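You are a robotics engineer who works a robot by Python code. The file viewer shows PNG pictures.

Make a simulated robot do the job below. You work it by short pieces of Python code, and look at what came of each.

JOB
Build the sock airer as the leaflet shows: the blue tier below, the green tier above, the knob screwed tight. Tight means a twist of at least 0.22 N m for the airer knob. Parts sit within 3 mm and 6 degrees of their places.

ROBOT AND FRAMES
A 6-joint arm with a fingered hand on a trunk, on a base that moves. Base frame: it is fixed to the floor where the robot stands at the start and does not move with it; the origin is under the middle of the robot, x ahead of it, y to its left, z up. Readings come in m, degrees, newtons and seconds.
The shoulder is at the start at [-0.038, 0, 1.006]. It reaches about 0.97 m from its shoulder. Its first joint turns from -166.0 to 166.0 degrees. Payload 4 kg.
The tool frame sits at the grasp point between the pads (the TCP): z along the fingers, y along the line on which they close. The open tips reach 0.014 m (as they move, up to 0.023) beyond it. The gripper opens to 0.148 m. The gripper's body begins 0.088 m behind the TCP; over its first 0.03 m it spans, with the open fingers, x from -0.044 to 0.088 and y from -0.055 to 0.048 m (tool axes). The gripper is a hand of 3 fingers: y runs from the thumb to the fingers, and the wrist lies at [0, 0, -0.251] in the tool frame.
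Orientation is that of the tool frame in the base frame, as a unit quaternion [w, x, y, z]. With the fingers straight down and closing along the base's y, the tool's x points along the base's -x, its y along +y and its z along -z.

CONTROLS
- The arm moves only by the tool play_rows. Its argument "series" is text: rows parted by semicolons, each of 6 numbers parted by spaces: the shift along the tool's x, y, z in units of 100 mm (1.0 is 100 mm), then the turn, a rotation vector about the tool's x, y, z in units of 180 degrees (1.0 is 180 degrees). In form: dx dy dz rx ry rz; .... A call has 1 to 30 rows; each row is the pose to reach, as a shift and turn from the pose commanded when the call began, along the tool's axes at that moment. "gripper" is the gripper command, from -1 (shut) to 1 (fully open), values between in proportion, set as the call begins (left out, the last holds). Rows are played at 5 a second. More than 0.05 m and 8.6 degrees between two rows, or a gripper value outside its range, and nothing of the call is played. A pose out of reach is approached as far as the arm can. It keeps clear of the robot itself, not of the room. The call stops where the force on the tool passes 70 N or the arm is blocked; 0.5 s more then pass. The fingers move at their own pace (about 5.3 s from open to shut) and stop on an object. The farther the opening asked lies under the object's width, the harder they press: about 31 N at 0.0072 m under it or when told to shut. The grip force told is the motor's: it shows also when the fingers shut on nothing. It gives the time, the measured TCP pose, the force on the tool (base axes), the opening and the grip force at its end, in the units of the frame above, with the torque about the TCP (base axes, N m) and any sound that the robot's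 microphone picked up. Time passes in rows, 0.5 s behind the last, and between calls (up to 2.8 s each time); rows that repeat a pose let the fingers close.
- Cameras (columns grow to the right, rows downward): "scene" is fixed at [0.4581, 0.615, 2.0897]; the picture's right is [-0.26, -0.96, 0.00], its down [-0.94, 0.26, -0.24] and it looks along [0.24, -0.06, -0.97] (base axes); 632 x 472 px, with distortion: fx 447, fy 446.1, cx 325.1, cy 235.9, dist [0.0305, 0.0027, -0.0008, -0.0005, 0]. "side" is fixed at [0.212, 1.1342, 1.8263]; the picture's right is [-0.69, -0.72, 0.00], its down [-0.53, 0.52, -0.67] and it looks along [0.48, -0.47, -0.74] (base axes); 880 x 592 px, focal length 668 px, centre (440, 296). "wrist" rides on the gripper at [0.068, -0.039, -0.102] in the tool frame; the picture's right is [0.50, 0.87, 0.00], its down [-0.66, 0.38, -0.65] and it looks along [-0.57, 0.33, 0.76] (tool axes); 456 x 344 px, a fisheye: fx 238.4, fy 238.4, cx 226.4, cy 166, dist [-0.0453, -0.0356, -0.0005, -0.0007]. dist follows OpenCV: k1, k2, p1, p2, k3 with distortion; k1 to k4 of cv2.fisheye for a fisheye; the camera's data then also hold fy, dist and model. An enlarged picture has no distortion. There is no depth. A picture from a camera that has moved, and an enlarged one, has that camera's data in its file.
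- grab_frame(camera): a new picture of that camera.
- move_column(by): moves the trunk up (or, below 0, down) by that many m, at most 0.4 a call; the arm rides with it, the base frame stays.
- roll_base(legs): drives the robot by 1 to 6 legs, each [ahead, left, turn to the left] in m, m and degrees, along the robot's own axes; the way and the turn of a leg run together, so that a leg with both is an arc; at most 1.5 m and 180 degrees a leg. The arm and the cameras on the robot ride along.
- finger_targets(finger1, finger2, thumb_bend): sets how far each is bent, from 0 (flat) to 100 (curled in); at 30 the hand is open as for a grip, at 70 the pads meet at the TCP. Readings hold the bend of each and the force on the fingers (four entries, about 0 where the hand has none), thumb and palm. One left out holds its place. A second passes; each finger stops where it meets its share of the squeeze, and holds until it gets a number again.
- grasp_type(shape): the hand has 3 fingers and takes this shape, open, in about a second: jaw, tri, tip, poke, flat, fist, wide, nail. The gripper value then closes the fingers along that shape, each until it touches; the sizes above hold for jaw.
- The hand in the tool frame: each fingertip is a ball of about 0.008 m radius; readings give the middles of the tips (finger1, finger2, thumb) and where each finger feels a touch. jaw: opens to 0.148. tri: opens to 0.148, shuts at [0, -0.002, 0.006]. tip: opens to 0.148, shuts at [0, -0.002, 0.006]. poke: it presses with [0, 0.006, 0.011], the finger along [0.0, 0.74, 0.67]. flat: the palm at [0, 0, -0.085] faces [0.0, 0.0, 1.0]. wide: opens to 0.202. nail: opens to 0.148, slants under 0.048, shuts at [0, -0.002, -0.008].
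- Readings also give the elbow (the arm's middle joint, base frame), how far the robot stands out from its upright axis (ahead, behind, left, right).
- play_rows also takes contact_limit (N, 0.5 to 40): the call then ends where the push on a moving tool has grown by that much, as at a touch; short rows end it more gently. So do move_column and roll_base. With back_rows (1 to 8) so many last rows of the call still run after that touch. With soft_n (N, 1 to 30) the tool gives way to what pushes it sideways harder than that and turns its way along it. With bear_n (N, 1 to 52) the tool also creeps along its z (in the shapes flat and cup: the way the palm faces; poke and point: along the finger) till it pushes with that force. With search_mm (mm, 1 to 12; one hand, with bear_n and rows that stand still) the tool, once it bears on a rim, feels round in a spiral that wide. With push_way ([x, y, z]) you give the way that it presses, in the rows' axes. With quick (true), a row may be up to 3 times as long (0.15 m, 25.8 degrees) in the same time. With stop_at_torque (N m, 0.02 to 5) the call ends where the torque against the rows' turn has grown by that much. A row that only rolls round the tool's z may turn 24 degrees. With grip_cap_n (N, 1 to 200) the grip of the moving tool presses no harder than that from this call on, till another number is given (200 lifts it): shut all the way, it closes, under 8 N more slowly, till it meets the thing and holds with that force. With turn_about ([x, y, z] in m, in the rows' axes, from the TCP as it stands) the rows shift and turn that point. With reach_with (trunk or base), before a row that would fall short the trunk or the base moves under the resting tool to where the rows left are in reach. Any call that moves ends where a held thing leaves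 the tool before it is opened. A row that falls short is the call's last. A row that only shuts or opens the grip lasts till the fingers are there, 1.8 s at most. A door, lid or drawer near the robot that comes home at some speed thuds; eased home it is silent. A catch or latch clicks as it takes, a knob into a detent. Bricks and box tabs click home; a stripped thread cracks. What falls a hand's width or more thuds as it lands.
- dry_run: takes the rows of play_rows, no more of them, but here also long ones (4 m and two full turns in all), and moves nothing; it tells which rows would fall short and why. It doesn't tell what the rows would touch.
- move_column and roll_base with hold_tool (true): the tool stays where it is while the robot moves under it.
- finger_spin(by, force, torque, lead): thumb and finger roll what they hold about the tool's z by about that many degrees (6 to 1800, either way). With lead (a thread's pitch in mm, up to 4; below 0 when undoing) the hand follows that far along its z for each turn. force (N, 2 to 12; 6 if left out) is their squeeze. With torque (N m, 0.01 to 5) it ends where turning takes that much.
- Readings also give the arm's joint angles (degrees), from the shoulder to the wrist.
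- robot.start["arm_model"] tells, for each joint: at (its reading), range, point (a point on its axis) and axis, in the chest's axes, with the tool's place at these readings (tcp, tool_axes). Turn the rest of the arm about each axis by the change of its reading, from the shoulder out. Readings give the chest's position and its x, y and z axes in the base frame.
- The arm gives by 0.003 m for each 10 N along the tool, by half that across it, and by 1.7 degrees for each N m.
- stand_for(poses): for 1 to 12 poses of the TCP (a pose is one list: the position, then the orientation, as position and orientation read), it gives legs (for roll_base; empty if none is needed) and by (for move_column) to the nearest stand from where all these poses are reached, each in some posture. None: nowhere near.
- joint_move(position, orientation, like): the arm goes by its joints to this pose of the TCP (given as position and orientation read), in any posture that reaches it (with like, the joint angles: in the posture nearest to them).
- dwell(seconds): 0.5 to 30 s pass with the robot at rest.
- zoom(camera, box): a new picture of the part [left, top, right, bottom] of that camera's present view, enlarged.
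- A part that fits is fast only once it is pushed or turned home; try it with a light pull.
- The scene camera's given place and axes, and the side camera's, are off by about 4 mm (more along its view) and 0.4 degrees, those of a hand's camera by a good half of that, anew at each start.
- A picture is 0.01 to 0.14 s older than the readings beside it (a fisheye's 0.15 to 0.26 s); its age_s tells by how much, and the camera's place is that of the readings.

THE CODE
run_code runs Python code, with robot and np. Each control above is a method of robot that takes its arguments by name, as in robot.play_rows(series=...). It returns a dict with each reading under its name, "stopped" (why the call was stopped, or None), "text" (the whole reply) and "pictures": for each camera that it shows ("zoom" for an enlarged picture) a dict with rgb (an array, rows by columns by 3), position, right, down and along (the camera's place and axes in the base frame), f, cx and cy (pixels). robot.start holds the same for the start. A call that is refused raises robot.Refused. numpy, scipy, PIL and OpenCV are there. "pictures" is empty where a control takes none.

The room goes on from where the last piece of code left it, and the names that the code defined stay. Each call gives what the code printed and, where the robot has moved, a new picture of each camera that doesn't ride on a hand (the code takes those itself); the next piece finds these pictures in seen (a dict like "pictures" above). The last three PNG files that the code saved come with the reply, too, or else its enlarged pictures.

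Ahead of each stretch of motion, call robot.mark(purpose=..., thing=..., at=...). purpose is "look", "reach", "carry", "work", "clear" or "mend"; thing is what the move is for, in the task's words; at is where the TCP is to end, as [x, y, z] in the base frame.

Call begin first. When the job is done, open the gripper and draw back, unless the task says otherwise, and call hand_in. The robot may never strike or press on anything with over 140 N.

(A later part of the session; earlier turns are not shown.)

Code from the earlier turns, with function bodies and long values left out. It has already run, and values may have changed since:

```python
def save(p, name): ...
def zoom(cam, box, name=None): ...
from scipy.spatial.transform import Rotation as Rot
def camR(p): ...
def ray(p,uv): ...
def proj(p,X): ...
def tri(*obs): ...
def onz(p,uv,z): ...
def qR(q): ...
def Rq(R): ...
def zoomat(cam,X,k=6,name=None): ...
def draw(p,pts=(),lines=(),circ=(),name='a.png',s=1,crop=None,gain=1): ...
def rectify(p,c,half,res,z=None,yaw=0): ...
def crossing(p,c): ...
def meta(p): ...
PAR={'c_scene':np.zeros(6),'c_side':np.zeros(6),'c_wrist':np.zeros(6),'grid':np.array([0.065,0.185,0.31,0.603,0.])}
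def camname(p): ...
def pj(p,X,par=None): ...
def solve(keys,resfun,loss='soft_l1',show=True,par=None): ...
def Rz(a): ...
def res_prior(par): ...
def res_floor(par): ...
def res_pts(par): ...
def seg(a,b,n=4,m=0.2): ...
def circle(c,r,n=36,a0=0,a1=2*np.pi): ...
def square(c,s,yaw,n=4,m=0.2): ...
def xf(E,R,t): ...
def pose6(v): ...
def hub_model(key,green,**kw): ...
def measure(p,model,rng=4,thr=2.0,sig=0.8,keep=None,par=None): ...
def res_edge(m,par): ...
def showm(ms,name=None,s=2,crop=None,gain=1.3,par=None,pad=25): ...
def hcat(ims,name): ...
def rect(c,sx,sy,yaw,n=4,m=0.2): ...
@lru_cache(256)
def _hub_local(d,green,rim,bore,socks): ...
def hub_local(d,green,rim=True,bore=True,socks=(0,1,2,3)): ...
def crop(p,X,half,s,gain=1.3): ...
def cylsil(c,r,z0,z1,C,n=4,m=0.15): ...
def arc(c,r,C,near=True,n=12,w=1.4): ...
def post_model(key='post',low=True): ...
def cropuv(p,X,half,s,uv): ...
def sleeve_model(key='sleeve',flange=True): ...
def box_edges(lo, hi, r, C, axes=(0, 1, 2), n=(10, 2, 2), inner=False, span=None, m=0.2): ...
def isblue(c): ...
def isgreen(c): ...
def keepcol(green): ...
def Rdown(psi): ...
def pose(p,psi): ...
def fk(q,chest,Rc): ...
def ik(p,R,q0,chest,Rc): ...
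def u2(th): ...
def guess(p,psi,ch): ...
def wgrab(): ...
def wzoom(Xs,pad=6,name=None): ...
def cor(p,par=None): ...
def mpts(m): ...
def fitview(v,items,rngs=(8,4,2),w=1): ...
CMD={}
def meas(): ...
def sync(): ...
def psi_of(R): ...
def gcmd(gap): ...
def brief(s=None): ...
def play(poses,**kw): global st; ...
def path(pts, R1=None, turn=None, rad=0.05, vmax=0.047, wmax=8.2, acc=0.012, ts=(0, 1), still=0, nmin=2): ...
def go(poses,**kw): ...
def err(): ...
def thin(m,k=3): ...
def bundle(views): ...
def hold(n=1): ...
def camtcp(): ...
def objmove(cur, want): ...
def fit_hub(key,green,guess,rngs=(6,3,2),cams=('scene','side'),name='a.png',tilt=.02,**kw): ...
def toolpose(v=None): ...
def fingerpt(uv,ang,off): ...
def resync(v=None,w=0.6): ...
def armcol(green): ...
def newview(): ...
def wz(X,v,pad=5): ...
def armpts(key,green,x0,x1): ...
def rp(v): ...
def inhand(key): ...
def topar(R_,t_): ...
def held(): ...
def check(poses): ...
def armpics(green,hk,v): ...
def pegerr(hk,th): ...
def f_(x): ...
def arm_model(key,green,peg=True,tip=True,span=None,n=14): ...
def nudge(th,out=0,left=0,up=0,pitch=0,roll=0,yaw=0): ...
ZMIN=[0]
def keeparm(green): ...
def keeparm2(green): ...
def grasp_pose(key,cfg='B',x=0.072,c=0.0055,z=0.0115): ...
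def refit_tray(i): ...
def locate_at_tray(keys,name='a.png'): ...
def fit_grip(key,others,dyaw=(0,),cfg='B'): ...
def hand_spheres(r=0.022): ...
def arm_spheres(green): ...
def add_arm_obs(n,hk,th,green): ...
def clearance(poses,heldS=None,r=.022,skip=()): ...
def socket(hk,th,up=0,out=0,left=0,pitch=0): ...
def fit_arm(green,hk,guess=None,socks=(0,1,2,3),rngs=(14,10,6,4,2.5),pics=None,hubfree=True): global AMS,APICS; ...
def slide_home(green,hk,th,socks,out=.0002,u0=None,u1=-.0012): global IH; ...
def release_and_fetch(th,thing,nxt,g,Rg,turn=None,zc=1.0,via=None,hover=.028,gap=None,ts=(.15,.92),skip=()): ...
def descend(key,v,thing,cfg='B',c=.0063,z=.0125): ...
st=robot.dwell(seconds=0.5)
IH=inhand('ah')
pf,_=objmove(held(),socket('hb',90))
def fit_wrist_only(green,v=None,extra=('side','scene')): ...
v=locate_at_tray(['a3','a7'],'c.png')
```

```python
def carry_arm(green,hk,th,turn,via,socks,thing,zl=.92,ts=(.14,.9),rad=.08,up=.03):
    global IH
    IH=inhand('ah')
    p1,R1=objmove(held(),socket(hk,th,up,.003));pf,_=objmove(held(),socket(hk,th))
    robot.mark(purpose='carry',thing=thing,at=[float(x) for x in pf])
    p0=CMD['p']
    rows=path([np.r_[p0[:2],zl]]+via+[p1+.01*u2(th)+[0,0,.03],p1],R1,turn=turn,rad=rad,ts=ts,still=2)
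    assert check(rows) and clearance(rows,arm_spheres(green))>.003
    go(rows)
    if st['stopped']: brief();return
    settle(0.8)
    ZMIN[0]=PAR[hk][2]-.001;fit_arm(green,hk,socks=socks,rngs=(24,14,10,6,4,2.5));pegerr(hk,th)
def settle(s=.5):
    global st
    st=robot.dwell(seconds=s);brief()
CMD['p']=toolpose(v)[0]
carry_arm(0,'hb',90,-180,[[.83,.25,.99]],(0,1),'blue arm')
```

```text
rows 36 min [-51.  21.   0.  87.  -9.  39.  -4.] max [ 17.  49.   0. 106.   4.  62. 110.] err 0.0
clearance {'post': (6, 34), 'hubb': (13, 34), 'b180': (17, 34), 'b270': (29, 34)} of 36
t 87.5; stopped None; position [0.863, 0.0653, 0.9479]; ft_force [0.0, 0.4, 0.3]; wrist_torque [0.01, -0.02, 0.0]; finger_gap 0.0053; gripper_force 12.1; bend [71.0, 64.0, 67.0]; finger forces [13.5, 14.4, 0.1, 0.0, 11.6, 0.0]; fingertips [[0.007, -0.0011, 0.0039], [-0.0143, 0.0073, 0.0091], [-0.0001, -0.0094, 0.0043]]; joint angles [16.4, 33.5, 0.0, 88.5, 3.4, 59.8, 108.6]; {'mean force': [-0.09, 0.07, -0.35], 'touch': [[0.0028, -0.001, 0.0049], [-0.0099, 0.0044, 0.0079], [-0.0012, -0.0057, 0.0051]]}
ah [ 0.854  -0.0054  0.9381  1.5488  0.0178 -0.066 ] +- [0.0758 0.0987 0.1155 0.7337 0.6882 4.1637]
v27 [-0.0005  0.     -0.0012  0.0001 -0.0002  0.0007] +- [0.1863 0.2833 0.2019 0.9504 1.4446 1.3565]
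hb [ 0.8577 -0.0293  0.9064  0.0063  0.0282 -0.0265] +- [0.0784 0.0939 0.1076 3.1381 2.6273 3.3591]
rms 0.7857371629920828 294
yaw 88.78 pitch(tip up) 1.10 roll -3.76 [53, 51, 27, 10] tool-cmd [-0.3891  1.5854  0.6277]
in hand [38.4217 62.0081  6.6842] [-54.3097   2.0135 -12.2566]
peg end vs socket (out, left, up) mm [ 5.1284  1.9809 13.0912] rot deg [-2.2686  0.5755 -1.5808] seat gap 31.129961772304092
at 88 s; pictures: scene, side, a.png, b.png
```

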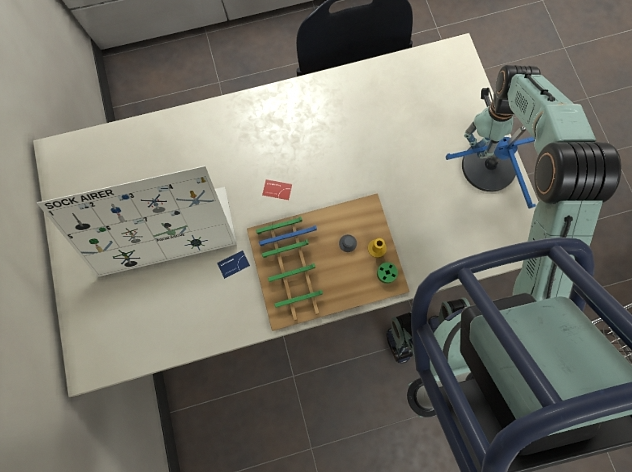

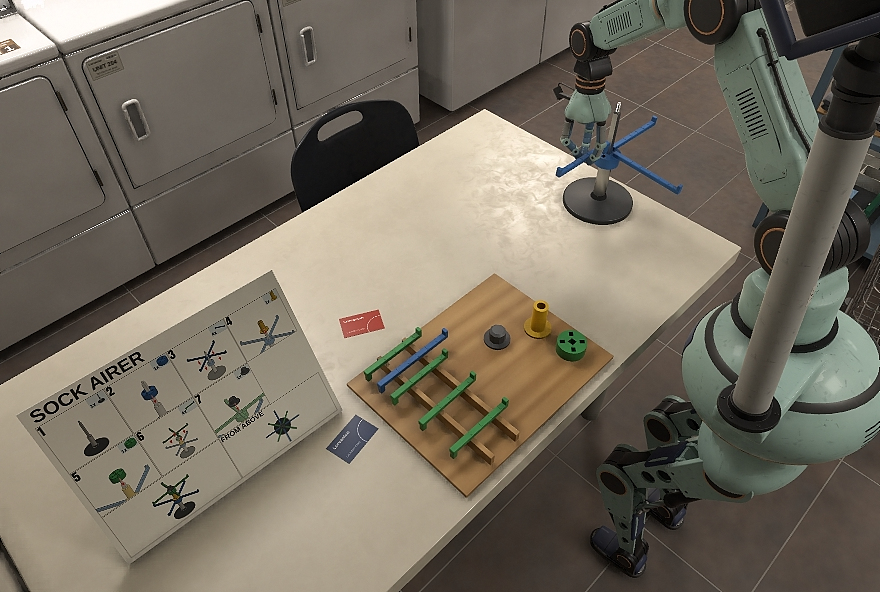

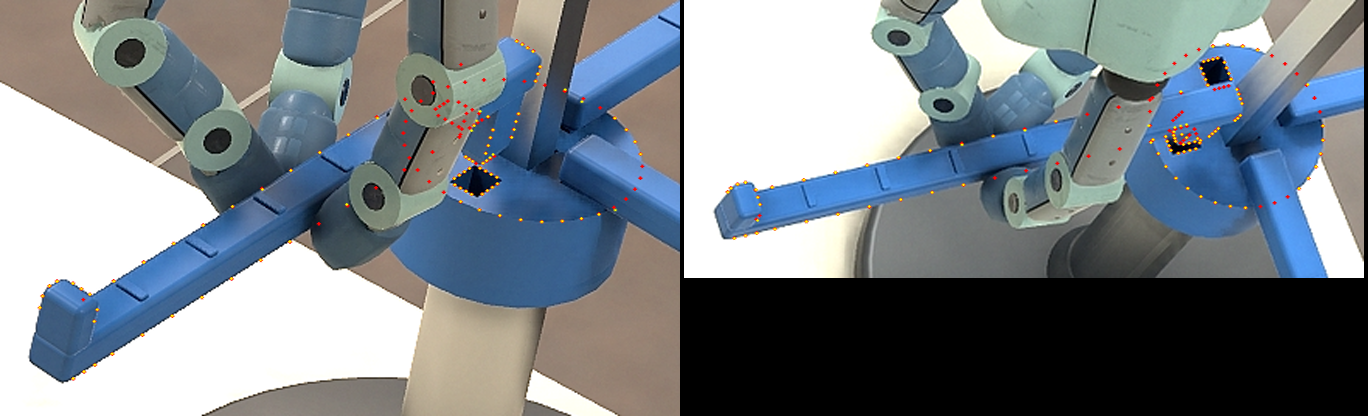

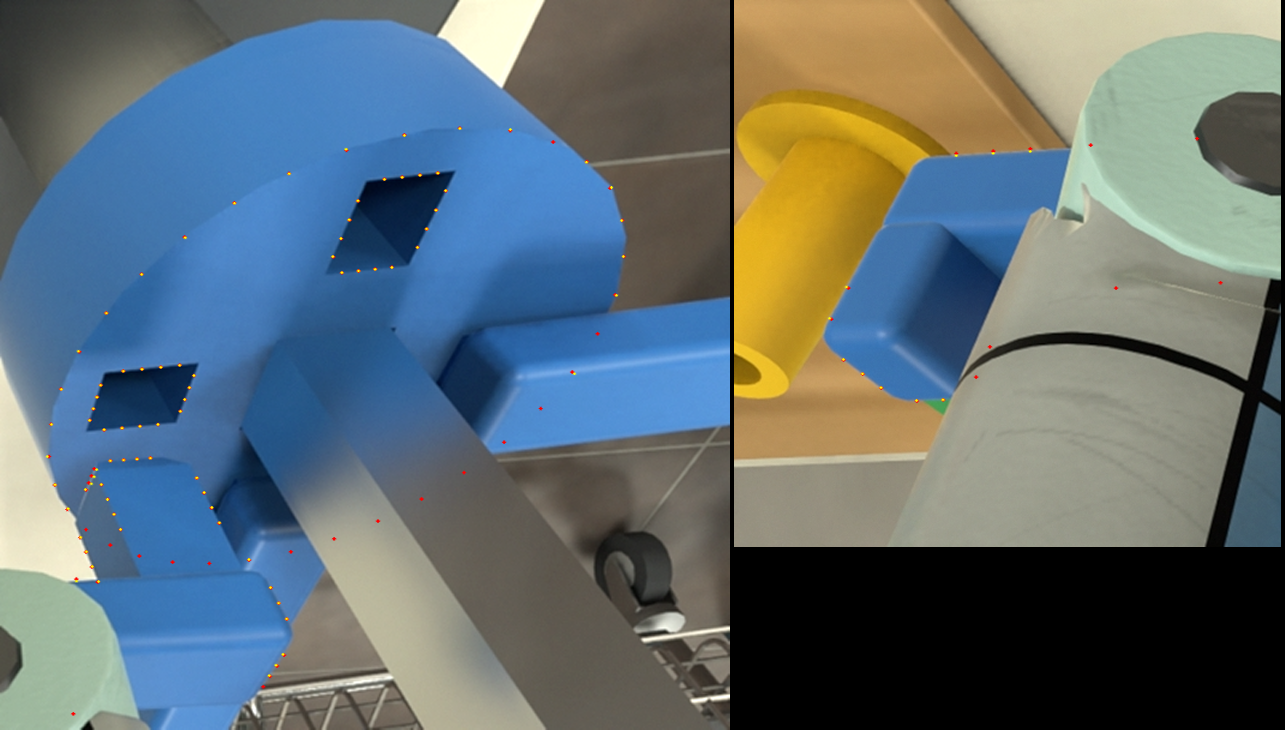

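```python
def line_up(green,hk,th,socks):
    global IH
    IH=inhand('ah')
    p1,R1=objmove(held(),socket(hk,th,.023,.0003))
    go(path([p1+[0,0,.003],p1],R1,rad=.004,vmax=.004,acc=.003,ts=(0,1),nmin=4,still=1));settle(.6)
    fit_arm(green,hk,socks=socks);pegerr(hk,th)
def enter(green,hk,th,socks,out=.0002):
    global IH
    IH=inhand('ah');u0=max(PAR['ah'][2]-socket(hk,th)[2],.0205)
    rows=[objmove(held(),socket(hk,th,u,out)) for u in np.r_[u0,np.linspace(u0-.0008,.0155,5)]]
    go(rows+rows[-1:],contact_limit=3);brief()
    fit_arm(green,hk,socks=socks);pegerr(hk,th)
line_up(0,'hb',90,(0,))
```

```text
t 89.2; stopped None; position [0.8642, 0.0603, 0.9388]; ft_force [-0.4, -1.0, -0.8]; wrist_torque [-0.01, 0.02, -0.01]; finger_gap 0.0053; gripper_force 12.3; bend [71.0, 64.0, 67.0]; finger forces [13.3, 14.9, 0.1, 0.0, 12.1, 0.0]; fingertips [[0.0058, 0.0001, 0.004], [-0.0154, 0.0075, 0.0089], [-0.0001, -0.0094, 0.0043]]; joint angles [16.7, 36.1, 0.0, 85.2, 3.1, 62.8, 107.1]; {'mean force': [0.11, -0.09, -0.01], 'touch': [[0.0018, -0.0004, 0.0051], [-0.0108, 0.0051, 0.0077], [-0.0011, -0.0053, 0.0049]]}
ah [ 0.8554 -0.01    0.9299  1.542   0.03   -0.0304] +- [0.0881 0.1125 0.1235 0.8583 0.6856 4.6809]
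v28 [ 0.0007  0.001  -0.0005  0.0007 -0.0007 -0.0008] +- [0.2112 0.3819 0.2518 1.2447 1.9755 1.6297]
hb [ 0.8577 -0.0292  0.9064  0.0057  0.0275 -0.0247] +- [0.087  0.1192 0.1335 4.5182 2.9278 3.8541]
rms 0.9196706372114608 261
yaw 88.38 pitch(tip up) 1.77 roll -1.69 [58, 54, 22, 12] tool-cmd [0.6584 1.2579 0.8002]
in hand [36.362  63.0245  6.9898] [-55.9897   1.787  -12.4939]
peg end vs socket (out, left, up) mm [0.438  1.5463 4.9535] rot deg [-0.3252 -0.1493 -1.97  ] seat gap 22.907172020446566
at 89 s; pictures: scene, side, a.png, b.png
```

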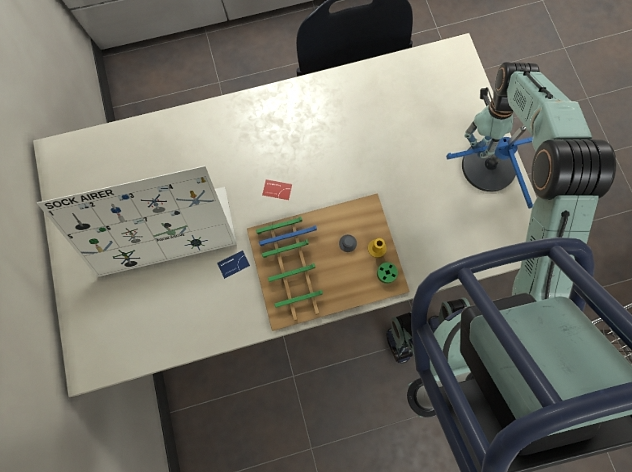

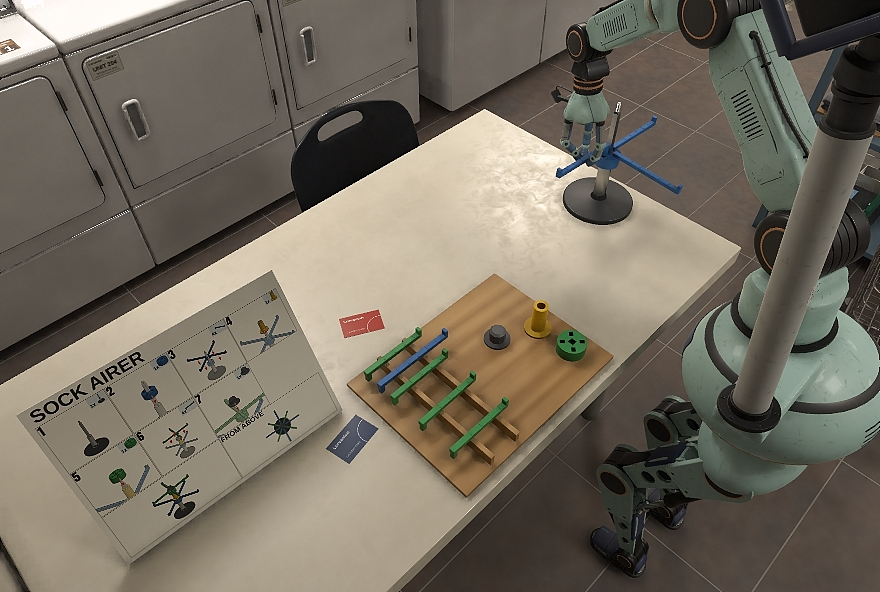

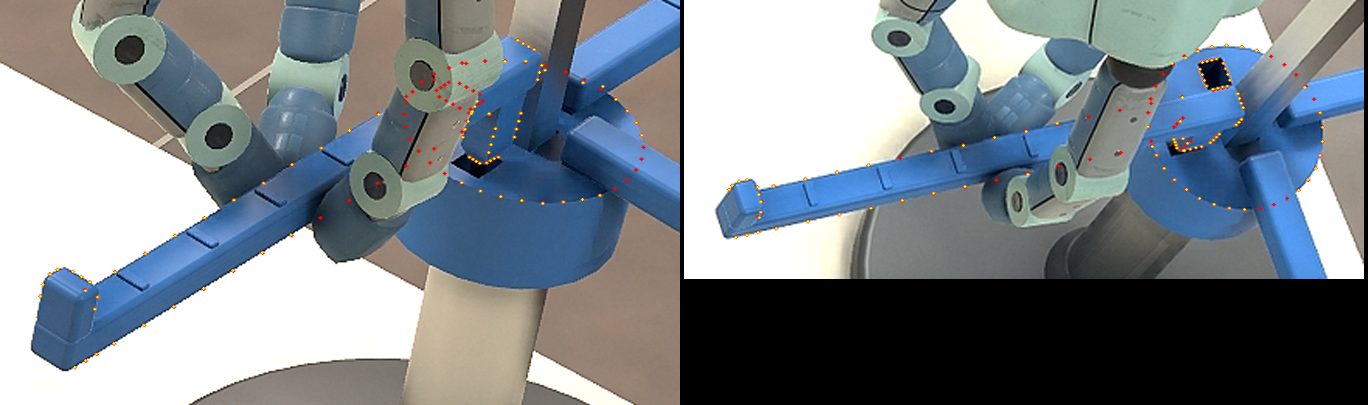

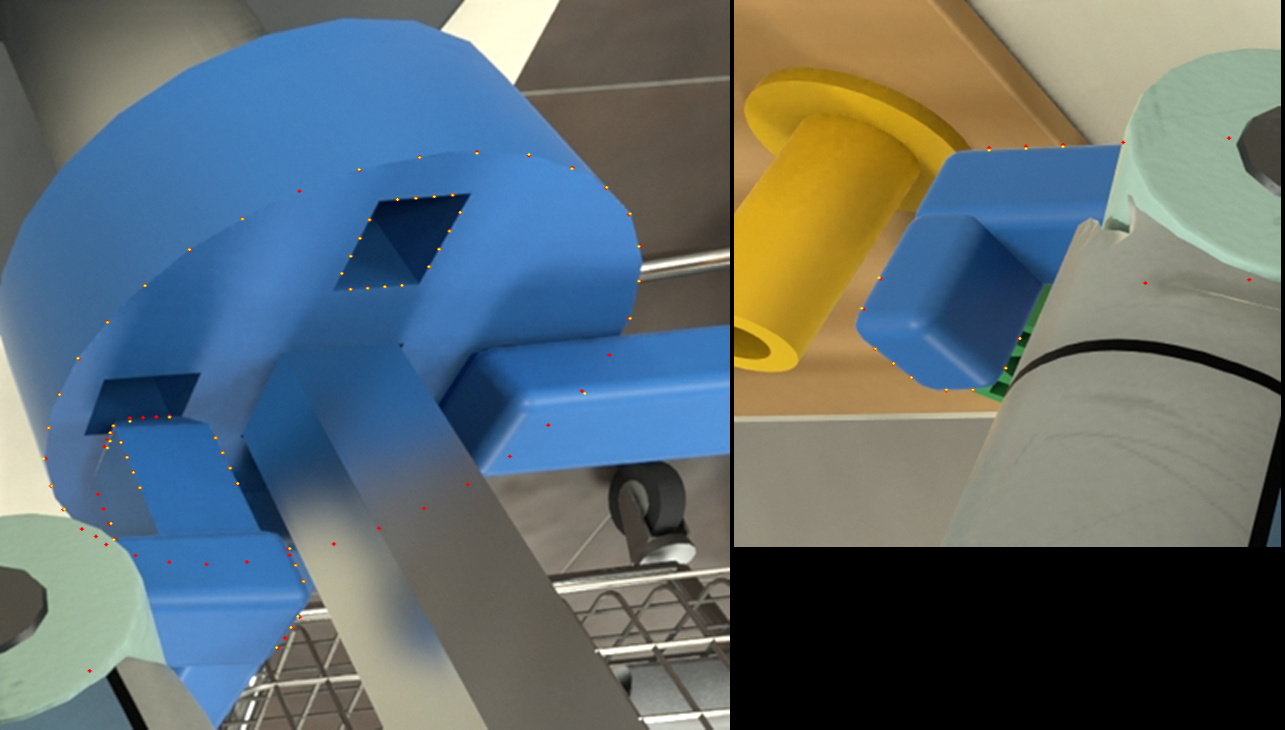

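```python
enter(0,'hb',90,(0,))
```

```text
t 90.9; stopped None; position [0.8646, 0.0606, 0.9325]; ft_force [-0.5, -0.4, -0.4]; wrist_torque [-0.03, 0.02, 0.0]; finger_gap 0.0053; gripper_force 12.1; bend [72.0, 64.0, 67.0]; finger forces [13.6, 15.7, 0.1, 0.0, 12.7, 0.0]; fingertips [[0.0058, 0.0001, 0.004], [-0.0144, 0.0065, 0.0087], [0.0005, -0.0107, 0.0048]]; joint angles [16.5, 36.8, 0.0, 85.4, 2.7, 61.9, 105.7]; {'touch': [[0.0028, -0.0005, 0.0049], [-0.0111, 0.0042, 0.0075], [-0.0012, -0.0058, 0.0051]], "joints allow a turn about the tool's z of": [60.0, -270.0]}
ah [ 0.855  -0.0098  0.9267  1.5446 -0.0339 -0.0234] +- [0.0853 0.1143 0.1358 0.7404 0.7905 4.4495]
v29 [-0.0007  0.0003 -0.0011 -0.002  -0.0002 -0.008 ] +- [0.1734 0.4595 0.2216 1.5423 1.4872 1.897 ]
hb [ 0.8576 -0.0292  0.9065 -0.0009  0.0292 -0.0256] +- [0.087  0.128  0.1481 4.8383 3.1524 4.0489]
rms 0.8492084308181764 242
yaw 88.47 pitch(tip up) -1.91 roll -1.39 [53, 50, 20, 13] tool-cmd [0.7791 0.7404 0.2626]
in hand [33.6994 63.7166  2.7109] [-57.9902   4.9376 -12.3506]
peg end vs socket (out, left, up) mm [-0.6844  2.1313  1.6849] rot deg [ 0.0747  3.6162 -1.4062] seat gap 19.593890612528142
at 91 s; pictures: scene, side, a.png, b.png
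```

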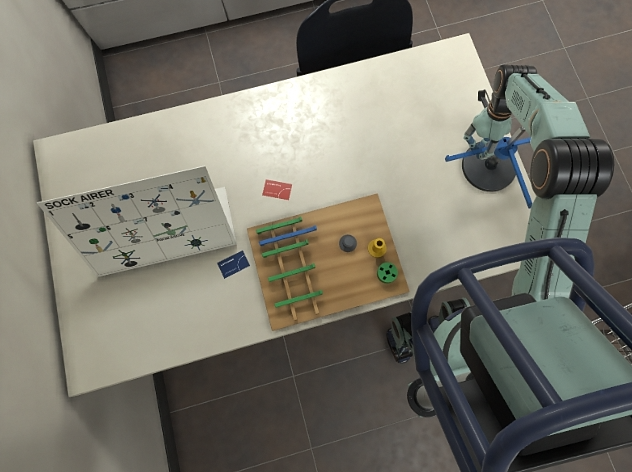

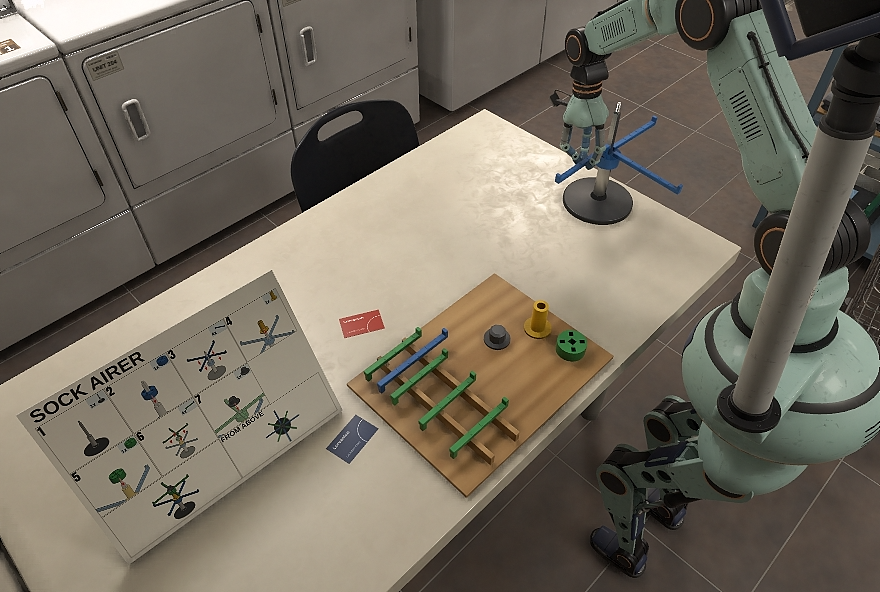

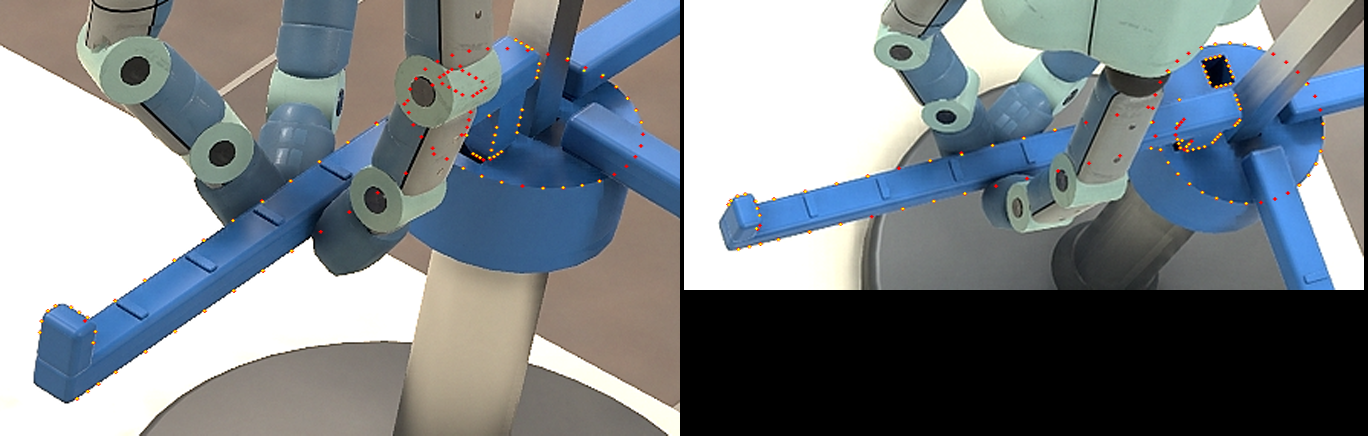

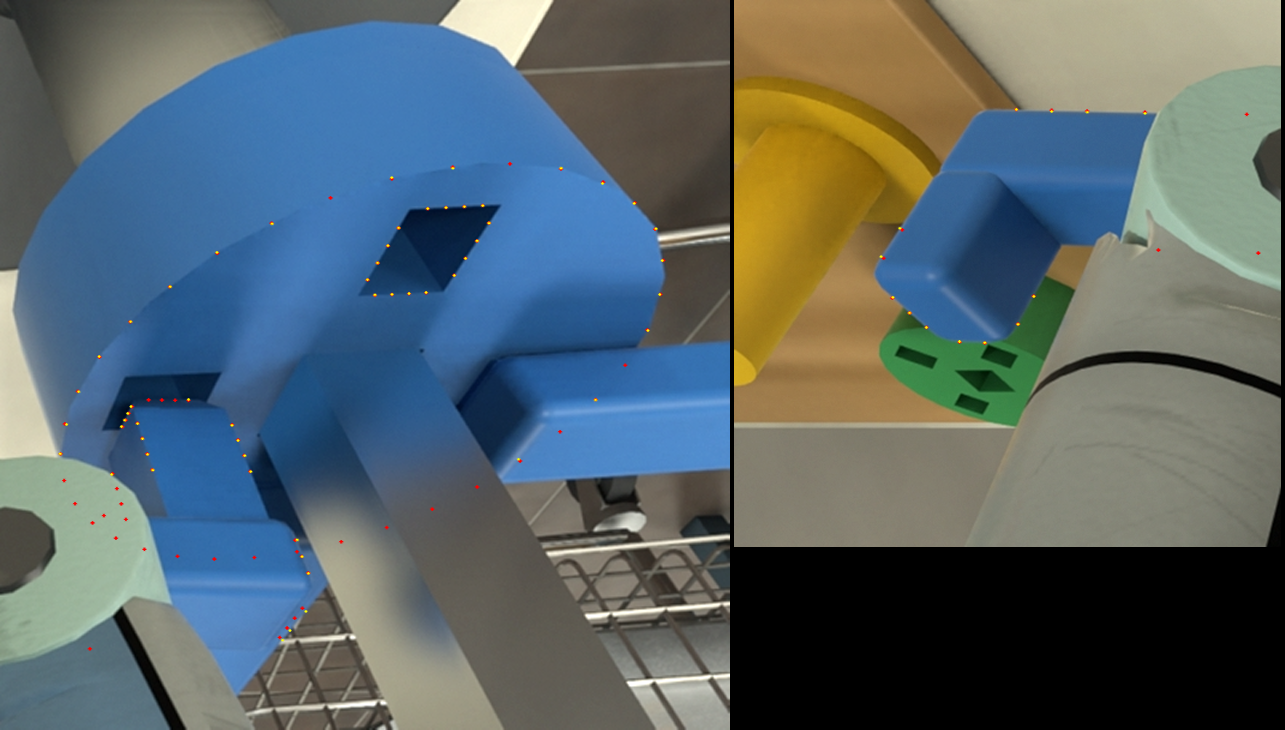

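```python
robot.mark(purpose='mend',thing='blue arm',at=[float(x) for x in CMD['p']])
p1,R1=nudge(90,0.2,-0.3,1.2,0.5,0,2.6)
go(path([p1],R1,nmin=3,still=1));brief()
fit_arm(0,'hb',socket('hb',90,.017),socks=(0,),rngs=(24,14,10,6,4,2.5));pegerr('hb',90)
```

```text
t 91.8; stopped None; position [0.8628, 0.0608, 0.9331]; ft_force [-0.7, 0.6, 0.9]; wrist_torque [0.0, 0.01, 0.0]; finger_gap 0.006; gripper_force 11.7; bend [72.0, 64.0, 67.0]; finger forces [14.4, 16.2, 0.0, 0.0, 12.8, 0.0]; fingertips [[0.0058, 0.0001, 0.004], [-0.0144, 0.0065, 0.0087], [0.0004, -0.0109, 0.004]]; joint angles [16.4, 36.9, 0.0, 85.1, 2.6, 62.3, 103.3]; {'touch': [[0.0019, -0.0001, 0.005], [-0.0108, 0.0048, 0.0084], [-0.0011, -0.006, 0.005]], "joints allow a turn about the tool's z of": [70.0, -270.0]}
ah [ 0.8573 -0.0095  0.924   1.575   0.0141 -0.034 ] +- [0.0969 0.1342 0.1607 0.8023 0.8458 5.0285]
v30 [ 0.0011  0.0024 -0.0003 -0.0094 -0.0003 -0.0035] +- [0.1797 0.6021 0.2394 1.8788 1.536  2.4636]
hb [ 0.8576 -0.029   0.9068  0.0048  0.0271 -0.0317] +- [0.1007 0.147  0.1788 5.1357 3.4427 4.5016]
rms 0.912218191025618 233
yaw 90.25 pitch(tip up) 0.80 roll -1.95 [45, 52, 16, 13] tool-cmd [ 0.8166  1.3303 -0.0909]
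in hand [33.2041 64.395   6.4066] [-58.4258   2.1334 -13.0731]
peg end vs socket (out, left, up) mm [ 0.2396 -0.4082 -1.3682] rot deg [-0.13    0.746  -0.0187] seat gap 16.640191330319354
at 92 s; pictures: scene, side, a.png, b.png
```

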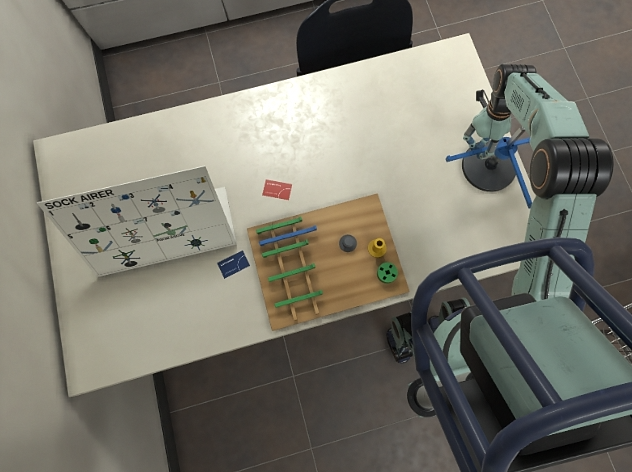

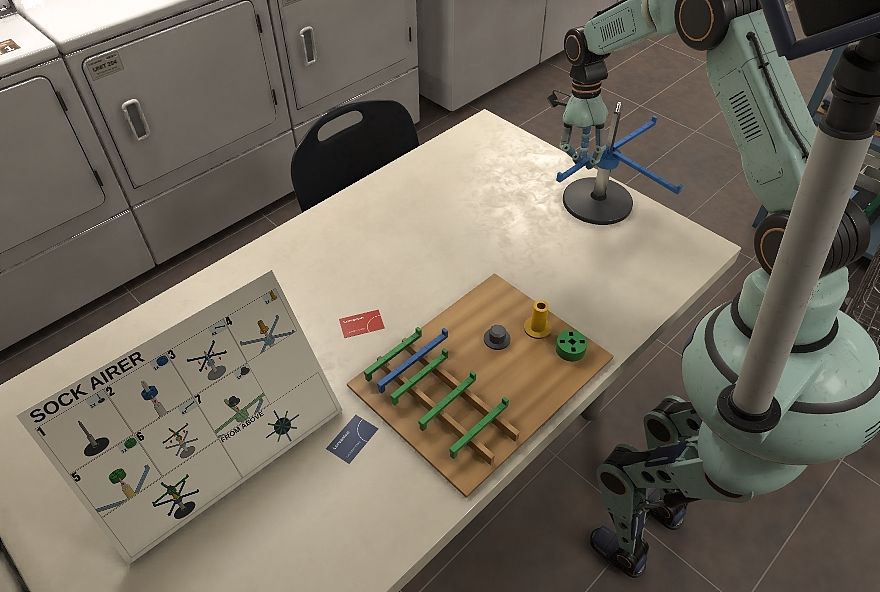

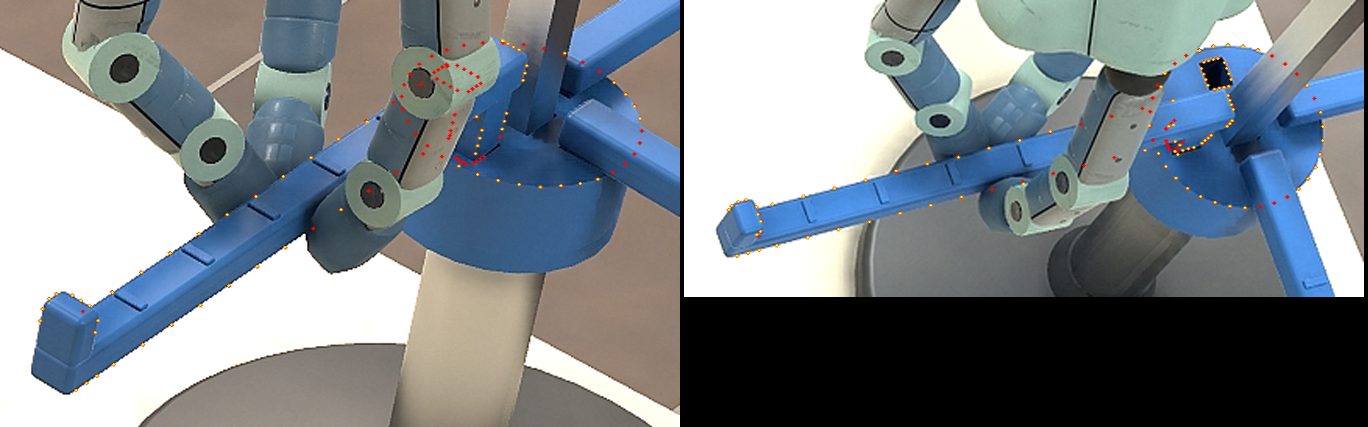

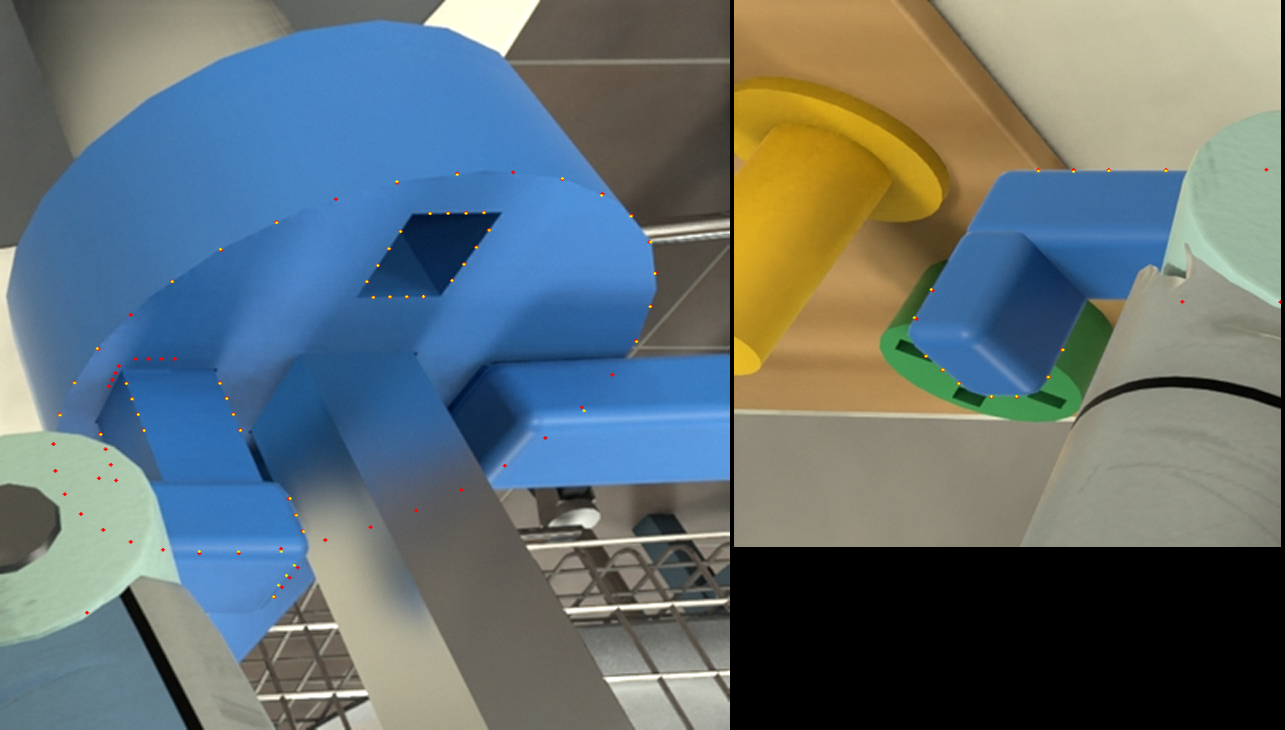

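```python
robot.mark(purpose='carry',thing='blue arm',at=[float(x) for x in CMD['p']-[0,0,.017]])
slide_home(0,'hb',90,(0,),out=.0004)
```

```text
t 93.6; stopped None; position [0.8648, 0.0612, 0.9151]; ft_force [-0.3, -0.6, -0.1]; wrist_torque [0.04, -0.02, -0.04]; finger_gap 0.006; gripper_force 12.6; bend [72.0, 64.0, 67.0]; finger forces [14.2, 16.2, 0.0, 0.0, 13.1, 0.0]; fingertips [[0.0058, 0.0001, 0.004], [-0.0144, 0.0065, 0.0087], [0.0004, -0.0109, 0.004]]; joint angles [16.5, 38.7, 0.0, 84.9, 3.0, 61.3, 102.3]; {'touch': [[0.0019, 0.0001, 0.0046], [-0.0104, 0.005, 0.0084], [-0.001, -0.006, 0.0052]], "joints allow a turn about the tool's z of": [70.0, -270.0]}
ah [ 0.8578 -0.0094  0.9066  1.5816  0.0255 -0.0288] +- [0.1368 0.1396 0.1581 1.0719 0.7913 7.3682]
v31 [-0.0003  0.0001  0.0003  0.0002 -0.0002 -0.0042] +- [0.1738 0.3978 0.2139 1.1424 1.4421 1.9124]
hb [ 0.8576 -0.0291  0.9066  0.0018  0.0288 -0.0258] +- [0.0947 0.1537 0.1601 5.1103 2.969  3.1624]
rms 0.7358124110248421 199
yaw 90.64 pitch(tip up) 1.45 roll -1.66 [38, 37, 7, 13] tool-cmd [0.7265 1.1085 0.237 ]
in hand [33.0597 64.6062  5.8502] [-58.5804   2.5904 -13.1263]
peg end vs socket (out, left, up) mm [  0.1453  -0.2511 -18.5324] rot deg [-0.1713  0.1892  0.5195] seat gap -0.5211903323677491
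at 94 s; pictures: scene, side, a.png, b.png
```

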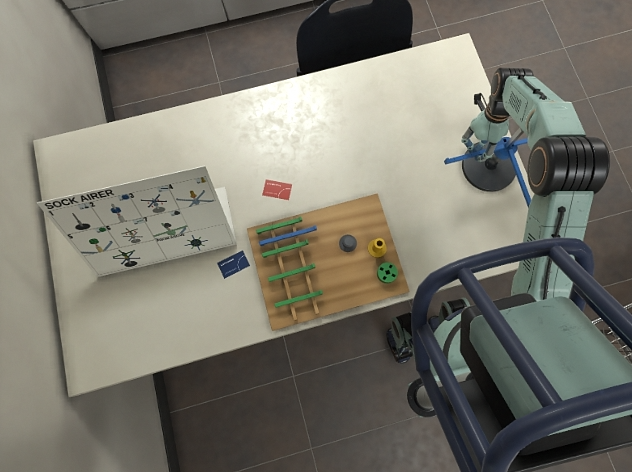

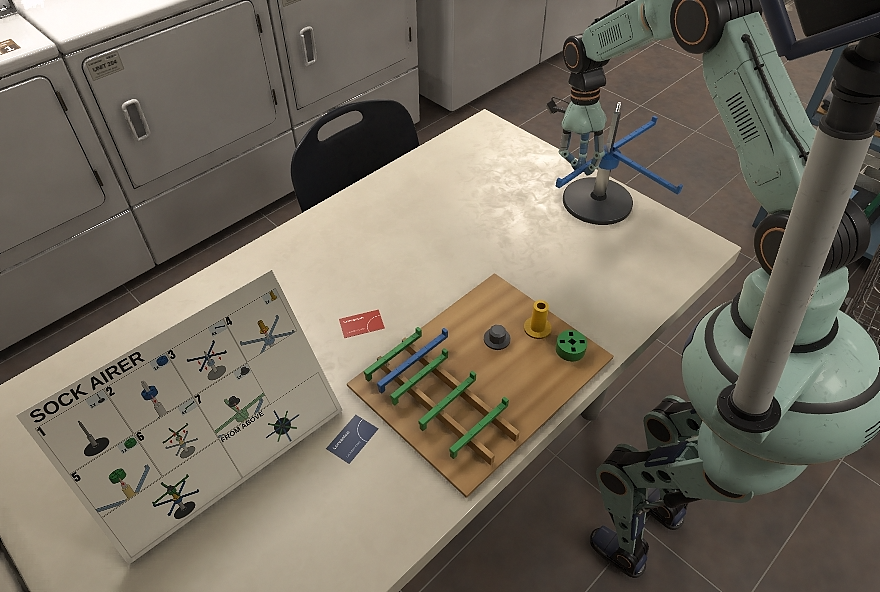

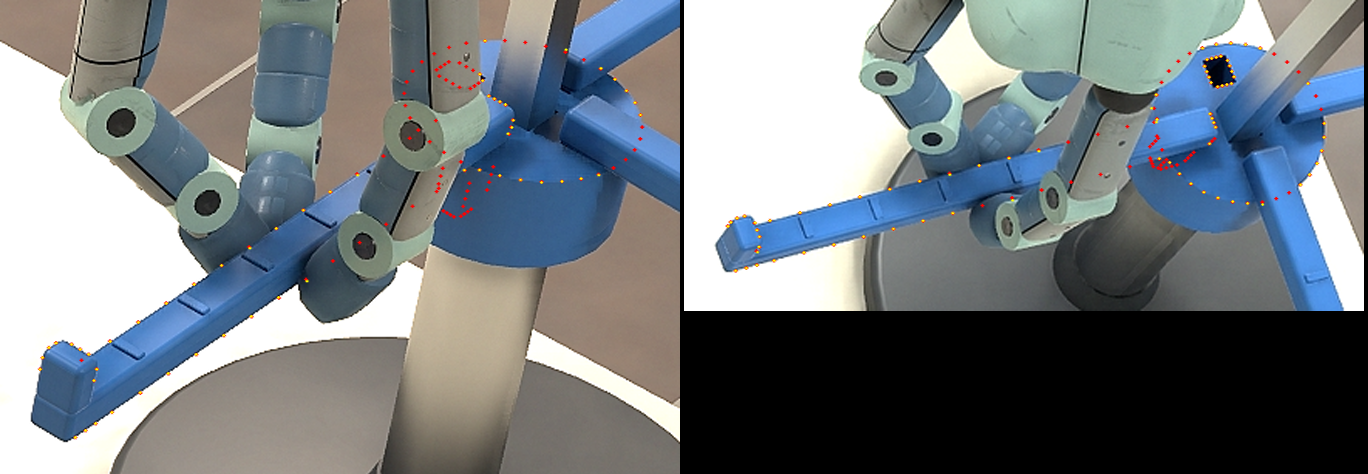

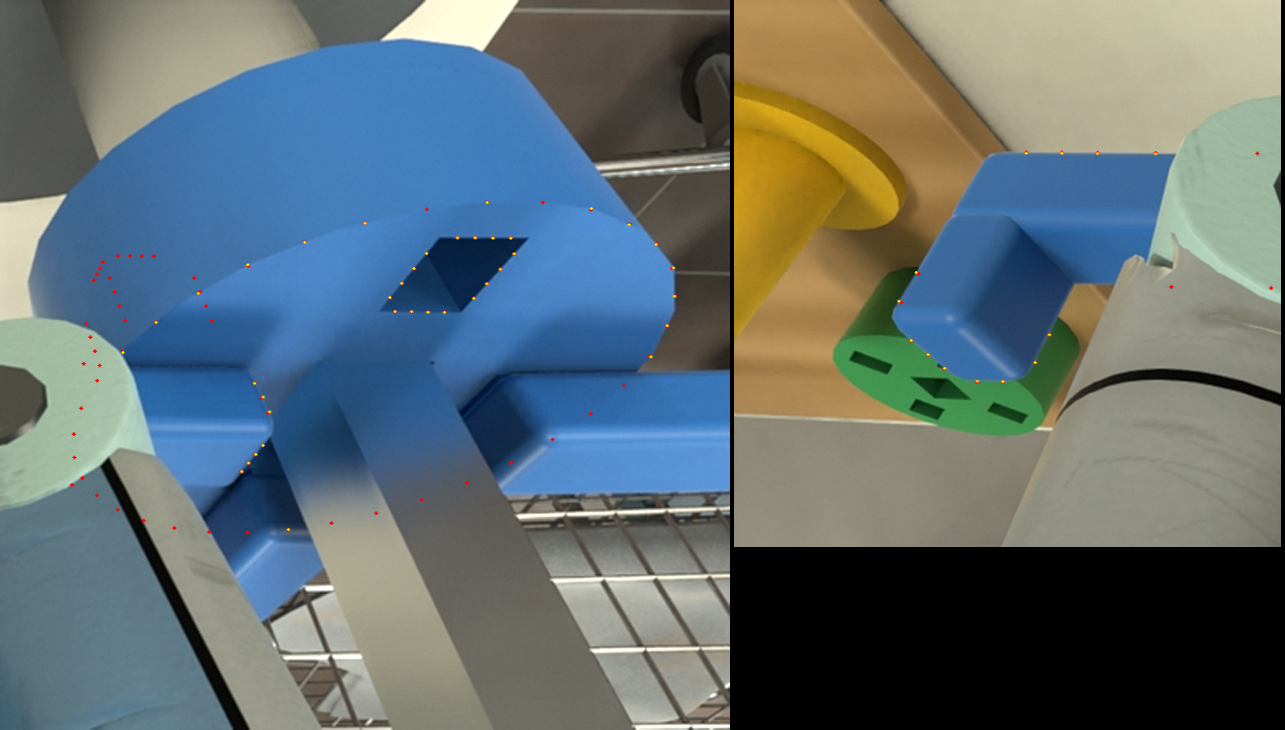

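```python
for i in(5,6,7): refit_tray(i)
g,Rg=grasp_pose('a6','A',c=.0063)
print(ik(g,Rg,[-45,57,0,72,-7,46,170],np.array(st['chest position']),np.array(st['chest axes']).T))
row=np.r_[CMD['R'].T@(g-CMD['p'])*10,Rot.from_matrix(CMD['R'].T@Rg).as_rotvec()/np.pi]
print(robot.dry_run(series=' '.join(f'{x:.5f}' for x in row))['text'])
release_and_fetch(90,'blue arm','blue arm',g,Rg,zc=1.0)
add_arm_obs('b90','hb',90,0)
v=locate_at_tray(['a6','a7','a5'])
```

```text
a5 moved [ 0.8371  0.035  -0.0143 12.2072]
a6 moved [ 0.0021 -0.0066  0.0255 -0.2701]
a7 moved [-0.1033  0.1018  0.2229 -0.2379]
(array([-44.5013,  57.6341,   0.    ,  69.5549,  -7.2171,  47.6082, 168.7711]), np.float64(2.5217708523435118e-14))
every row is in reach
fingertips at the last pose, as now bent (base frame): [[0.808, 0.647, 0.799], [0.786, 0.651, 0.794], [0.808, 0.659, 0.799]]
rows 21 min [-45.  26.   0.  70.  -7.  50. 103.] max [ 16.  55.   0.  98.   4.  68. 169.] err 0.0
clearance {'post': (33, 1), 'hubb': (37, 1), 'b180': (56, 1)} of 21
t 94.9; stopped None; position [0.8647, 0.0612, 0.9153]; ft_force [-0.7, 0.0, -0.1]; wrist_torque [0.01, 0.02, -0.03]; finger_gap 0.031; gripper_force 0.0; bend [62.0, 61.0, 62.0]; finger forces [0.1, 0.0, 0.0, 0.1, 0.0, 0.1]; fingertips [[0.0197, 0.0105, 0.0057], [-0.0203, 0.012, 0.0054], [-0.0002, -0.0238, 0.0061]]; joint angles [16.5, 38.7, 0.0, 84.9, 3.0, 61.3, 102.3]; {'mean force': [-0.01, 0.05, -0.13], "joints allow a turn about the tool's z of": [70.0, -270.0]}
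t 99.2; stopped None; position [0.8045, 0.6497, 0.8339]; ft_force [0.6, 0.2, 0.4]; wrist_torque [-0.01, -0.01, 0.02]; finger_gap 0.0306; gripper_force 0.0; bend [62.0, 61.0, 62.0]; finger forces [0.0, 0.1, 0.0, 0.0, 0.0, 0.1]; fingertips [[0.0197, 0.0105, 0.0057], [-0.0203, 0.012, 0.0054], [-0.0002, -0.0238, 0.0061]]; joint angles [-44.5, 54.9, 0.0, 69.8, -6.9, 50.2, 168.3]; {'mean force': [0.86, 0.32, -0.22], "joints allow a turn about the tool's z of": [0.0, -340.0]}
v32 [-0.001   0.0001  0.0018  0.0007 -0.0013  0.0013] +- [0.2119 0.2905 0.1704 1.4359 1.6018 0.787 ]
rms 0.5149146692532566 120
cmd [0.803  0.651  0.8324] fit [0.8042 0.6515 0.8347] cam [0.8051 0.6514 0.833 ] rot [-0.1152  0.1522  0.0279]
at 99 s; pictures: scene, side, a.png
```

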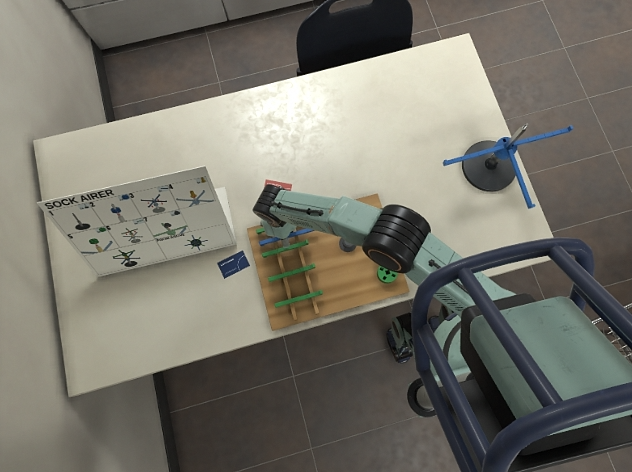

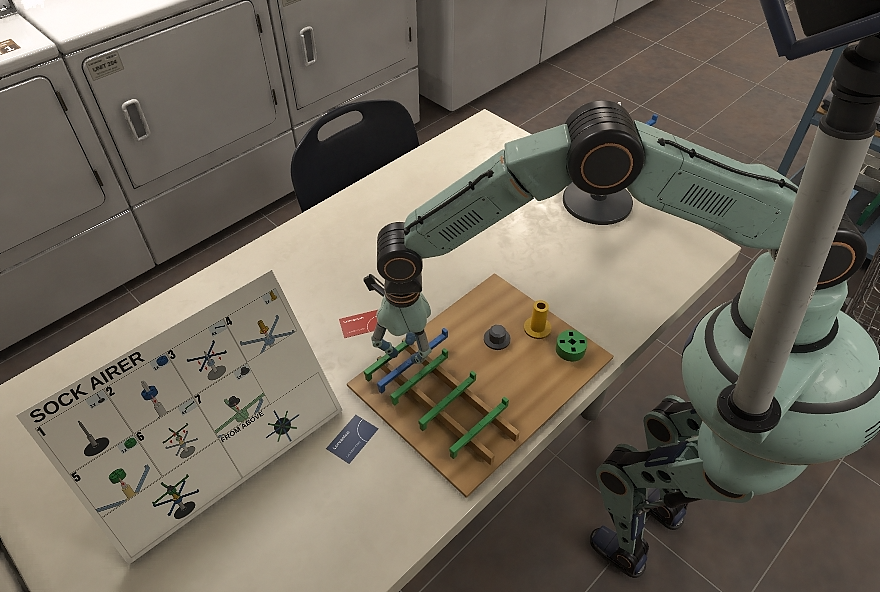

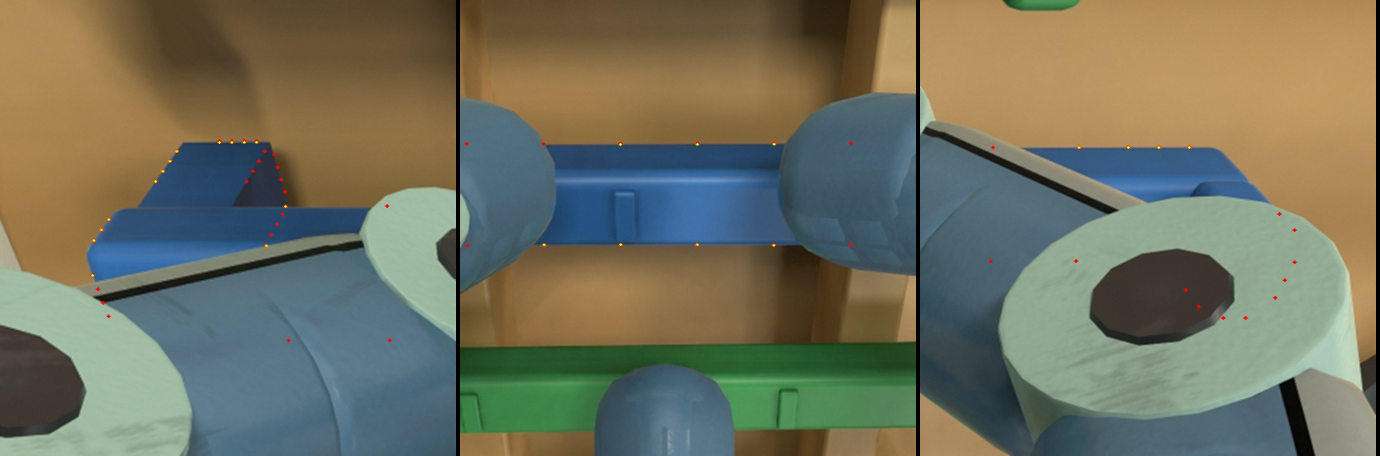

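```python
if descend('a6',v,'blue arm','A',c=.0058,z=.0135):
    go(hold(1),gripper=-1,grip_cap_n=12);brief();settle(.5)
    v=fit_grip('a6',['a7','a3'],(0,3,6),'A')
```

```text
t 101.0; stopped None; position [0.8021, 0.6486, 0.8057]; ft_force [0.1, -0.1, 0.0]; wrist_torque [-0.03, 0.01, 0.0]; finger_gap 0.026; gripper_force 0.0; bend [63.0, 63.0, 63.0]; finger forces [0.0, 0.2, 0.1, 0.1, 0.0, 0.1]; fingertips [[0.0176, 0.0096, 0.0056], [-0.018, 0.0101, 0.0057], [-0.0003, -0.0212, 0.0058]]; joint angles [-44.4, 57.5, 0.0, 69.9, -7.2, 47.6, 168.7]; {"joints allow a turn about the tool's z of": [0.0, -340.0]}
[0.8007 0.6501 0.805 ] [0.8025 0.651  0.8064]
t 102.7; stopped None; position [0.8021, 0.6487, 0.8057]; ft_force [0.1, -0.6, -0.1]; wrist_torque [-0.01, 0.0, -0.02]; finger_gap 0.0125; gripper_force 12.2; bend [71.0, 65.0, 67.0]; finger forces [9.3, 11.5, 0.1, 0.0, 8.4, 0.0]; fingertips [[0.0073, 0.0006, 0.0028], [-0.0152, 0.0084, 0.0056], [0.0, -0.0104, 0.0041]]; joint angles [-44.4, 57.5, 0.0, 69.9, -7.2, 47.5, 168.7]; {'mean force': [-0.14, 0.03, -0.04], 'touch': [[0.0033, 0.0016, 0.0035], [-0.0108, 0.0062, 0.0058], [-0.0017, -0.0062, 0.0043]], "joints allow a turn about the tool's z of": [0.0, -340.0]}
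t 103.2; stopped None; position [0.8021, 0.6487, 0.8057]; ft_force [-0.4, -0.3, 0.6]; wrist_torque [0.01, -0.03, 0.01]; finger_gap 0.0125; gripper_force 12.1; bend [71.0, 65.0, 67.0]; finger forces [9.7, 12.3, 0.0, 0.1, 8.4, 0.0]; fingertips [[0.0073, 0.0006, 0.0028], [-0.0152, 0.0084, 0.0056], [0.0, -0.0104, 0.0041]]; joint angles [-44.4, 57.5, 0.0, 69.9, -7.2, 47.5, 168.7]; {'mean force': [0.24, 0.17, -0.22], 'touch': [[0.002, 0.0011, 0.0039], [-0.0112, 0.0055, 0.0047], [-0.0027, -0.0058, 0.0035]]}
v33 [-0.0003  0.0008  0.      0.0025 -0.003  -0.0004] +- [0.0726 0.24   0.1403 1.2128 0.7589 0.6431]
rms 0.6072064256839452 108
cmd [0.8025 0.651  0.8064] fit [0.8008 0.6512 0.8049] cam [0.8007 0.6501 0.8051] rot [-0.0291  0.0905 -0.0282]
82 [ 0.7899  0.7238  0.7949 -1.5014  0.0106 -0.0857] yaw -86.01 pitch(tip up) -0.27 roll 4.94
at 103 s; pictures: scene, side, c.png, a.png, b.png
```

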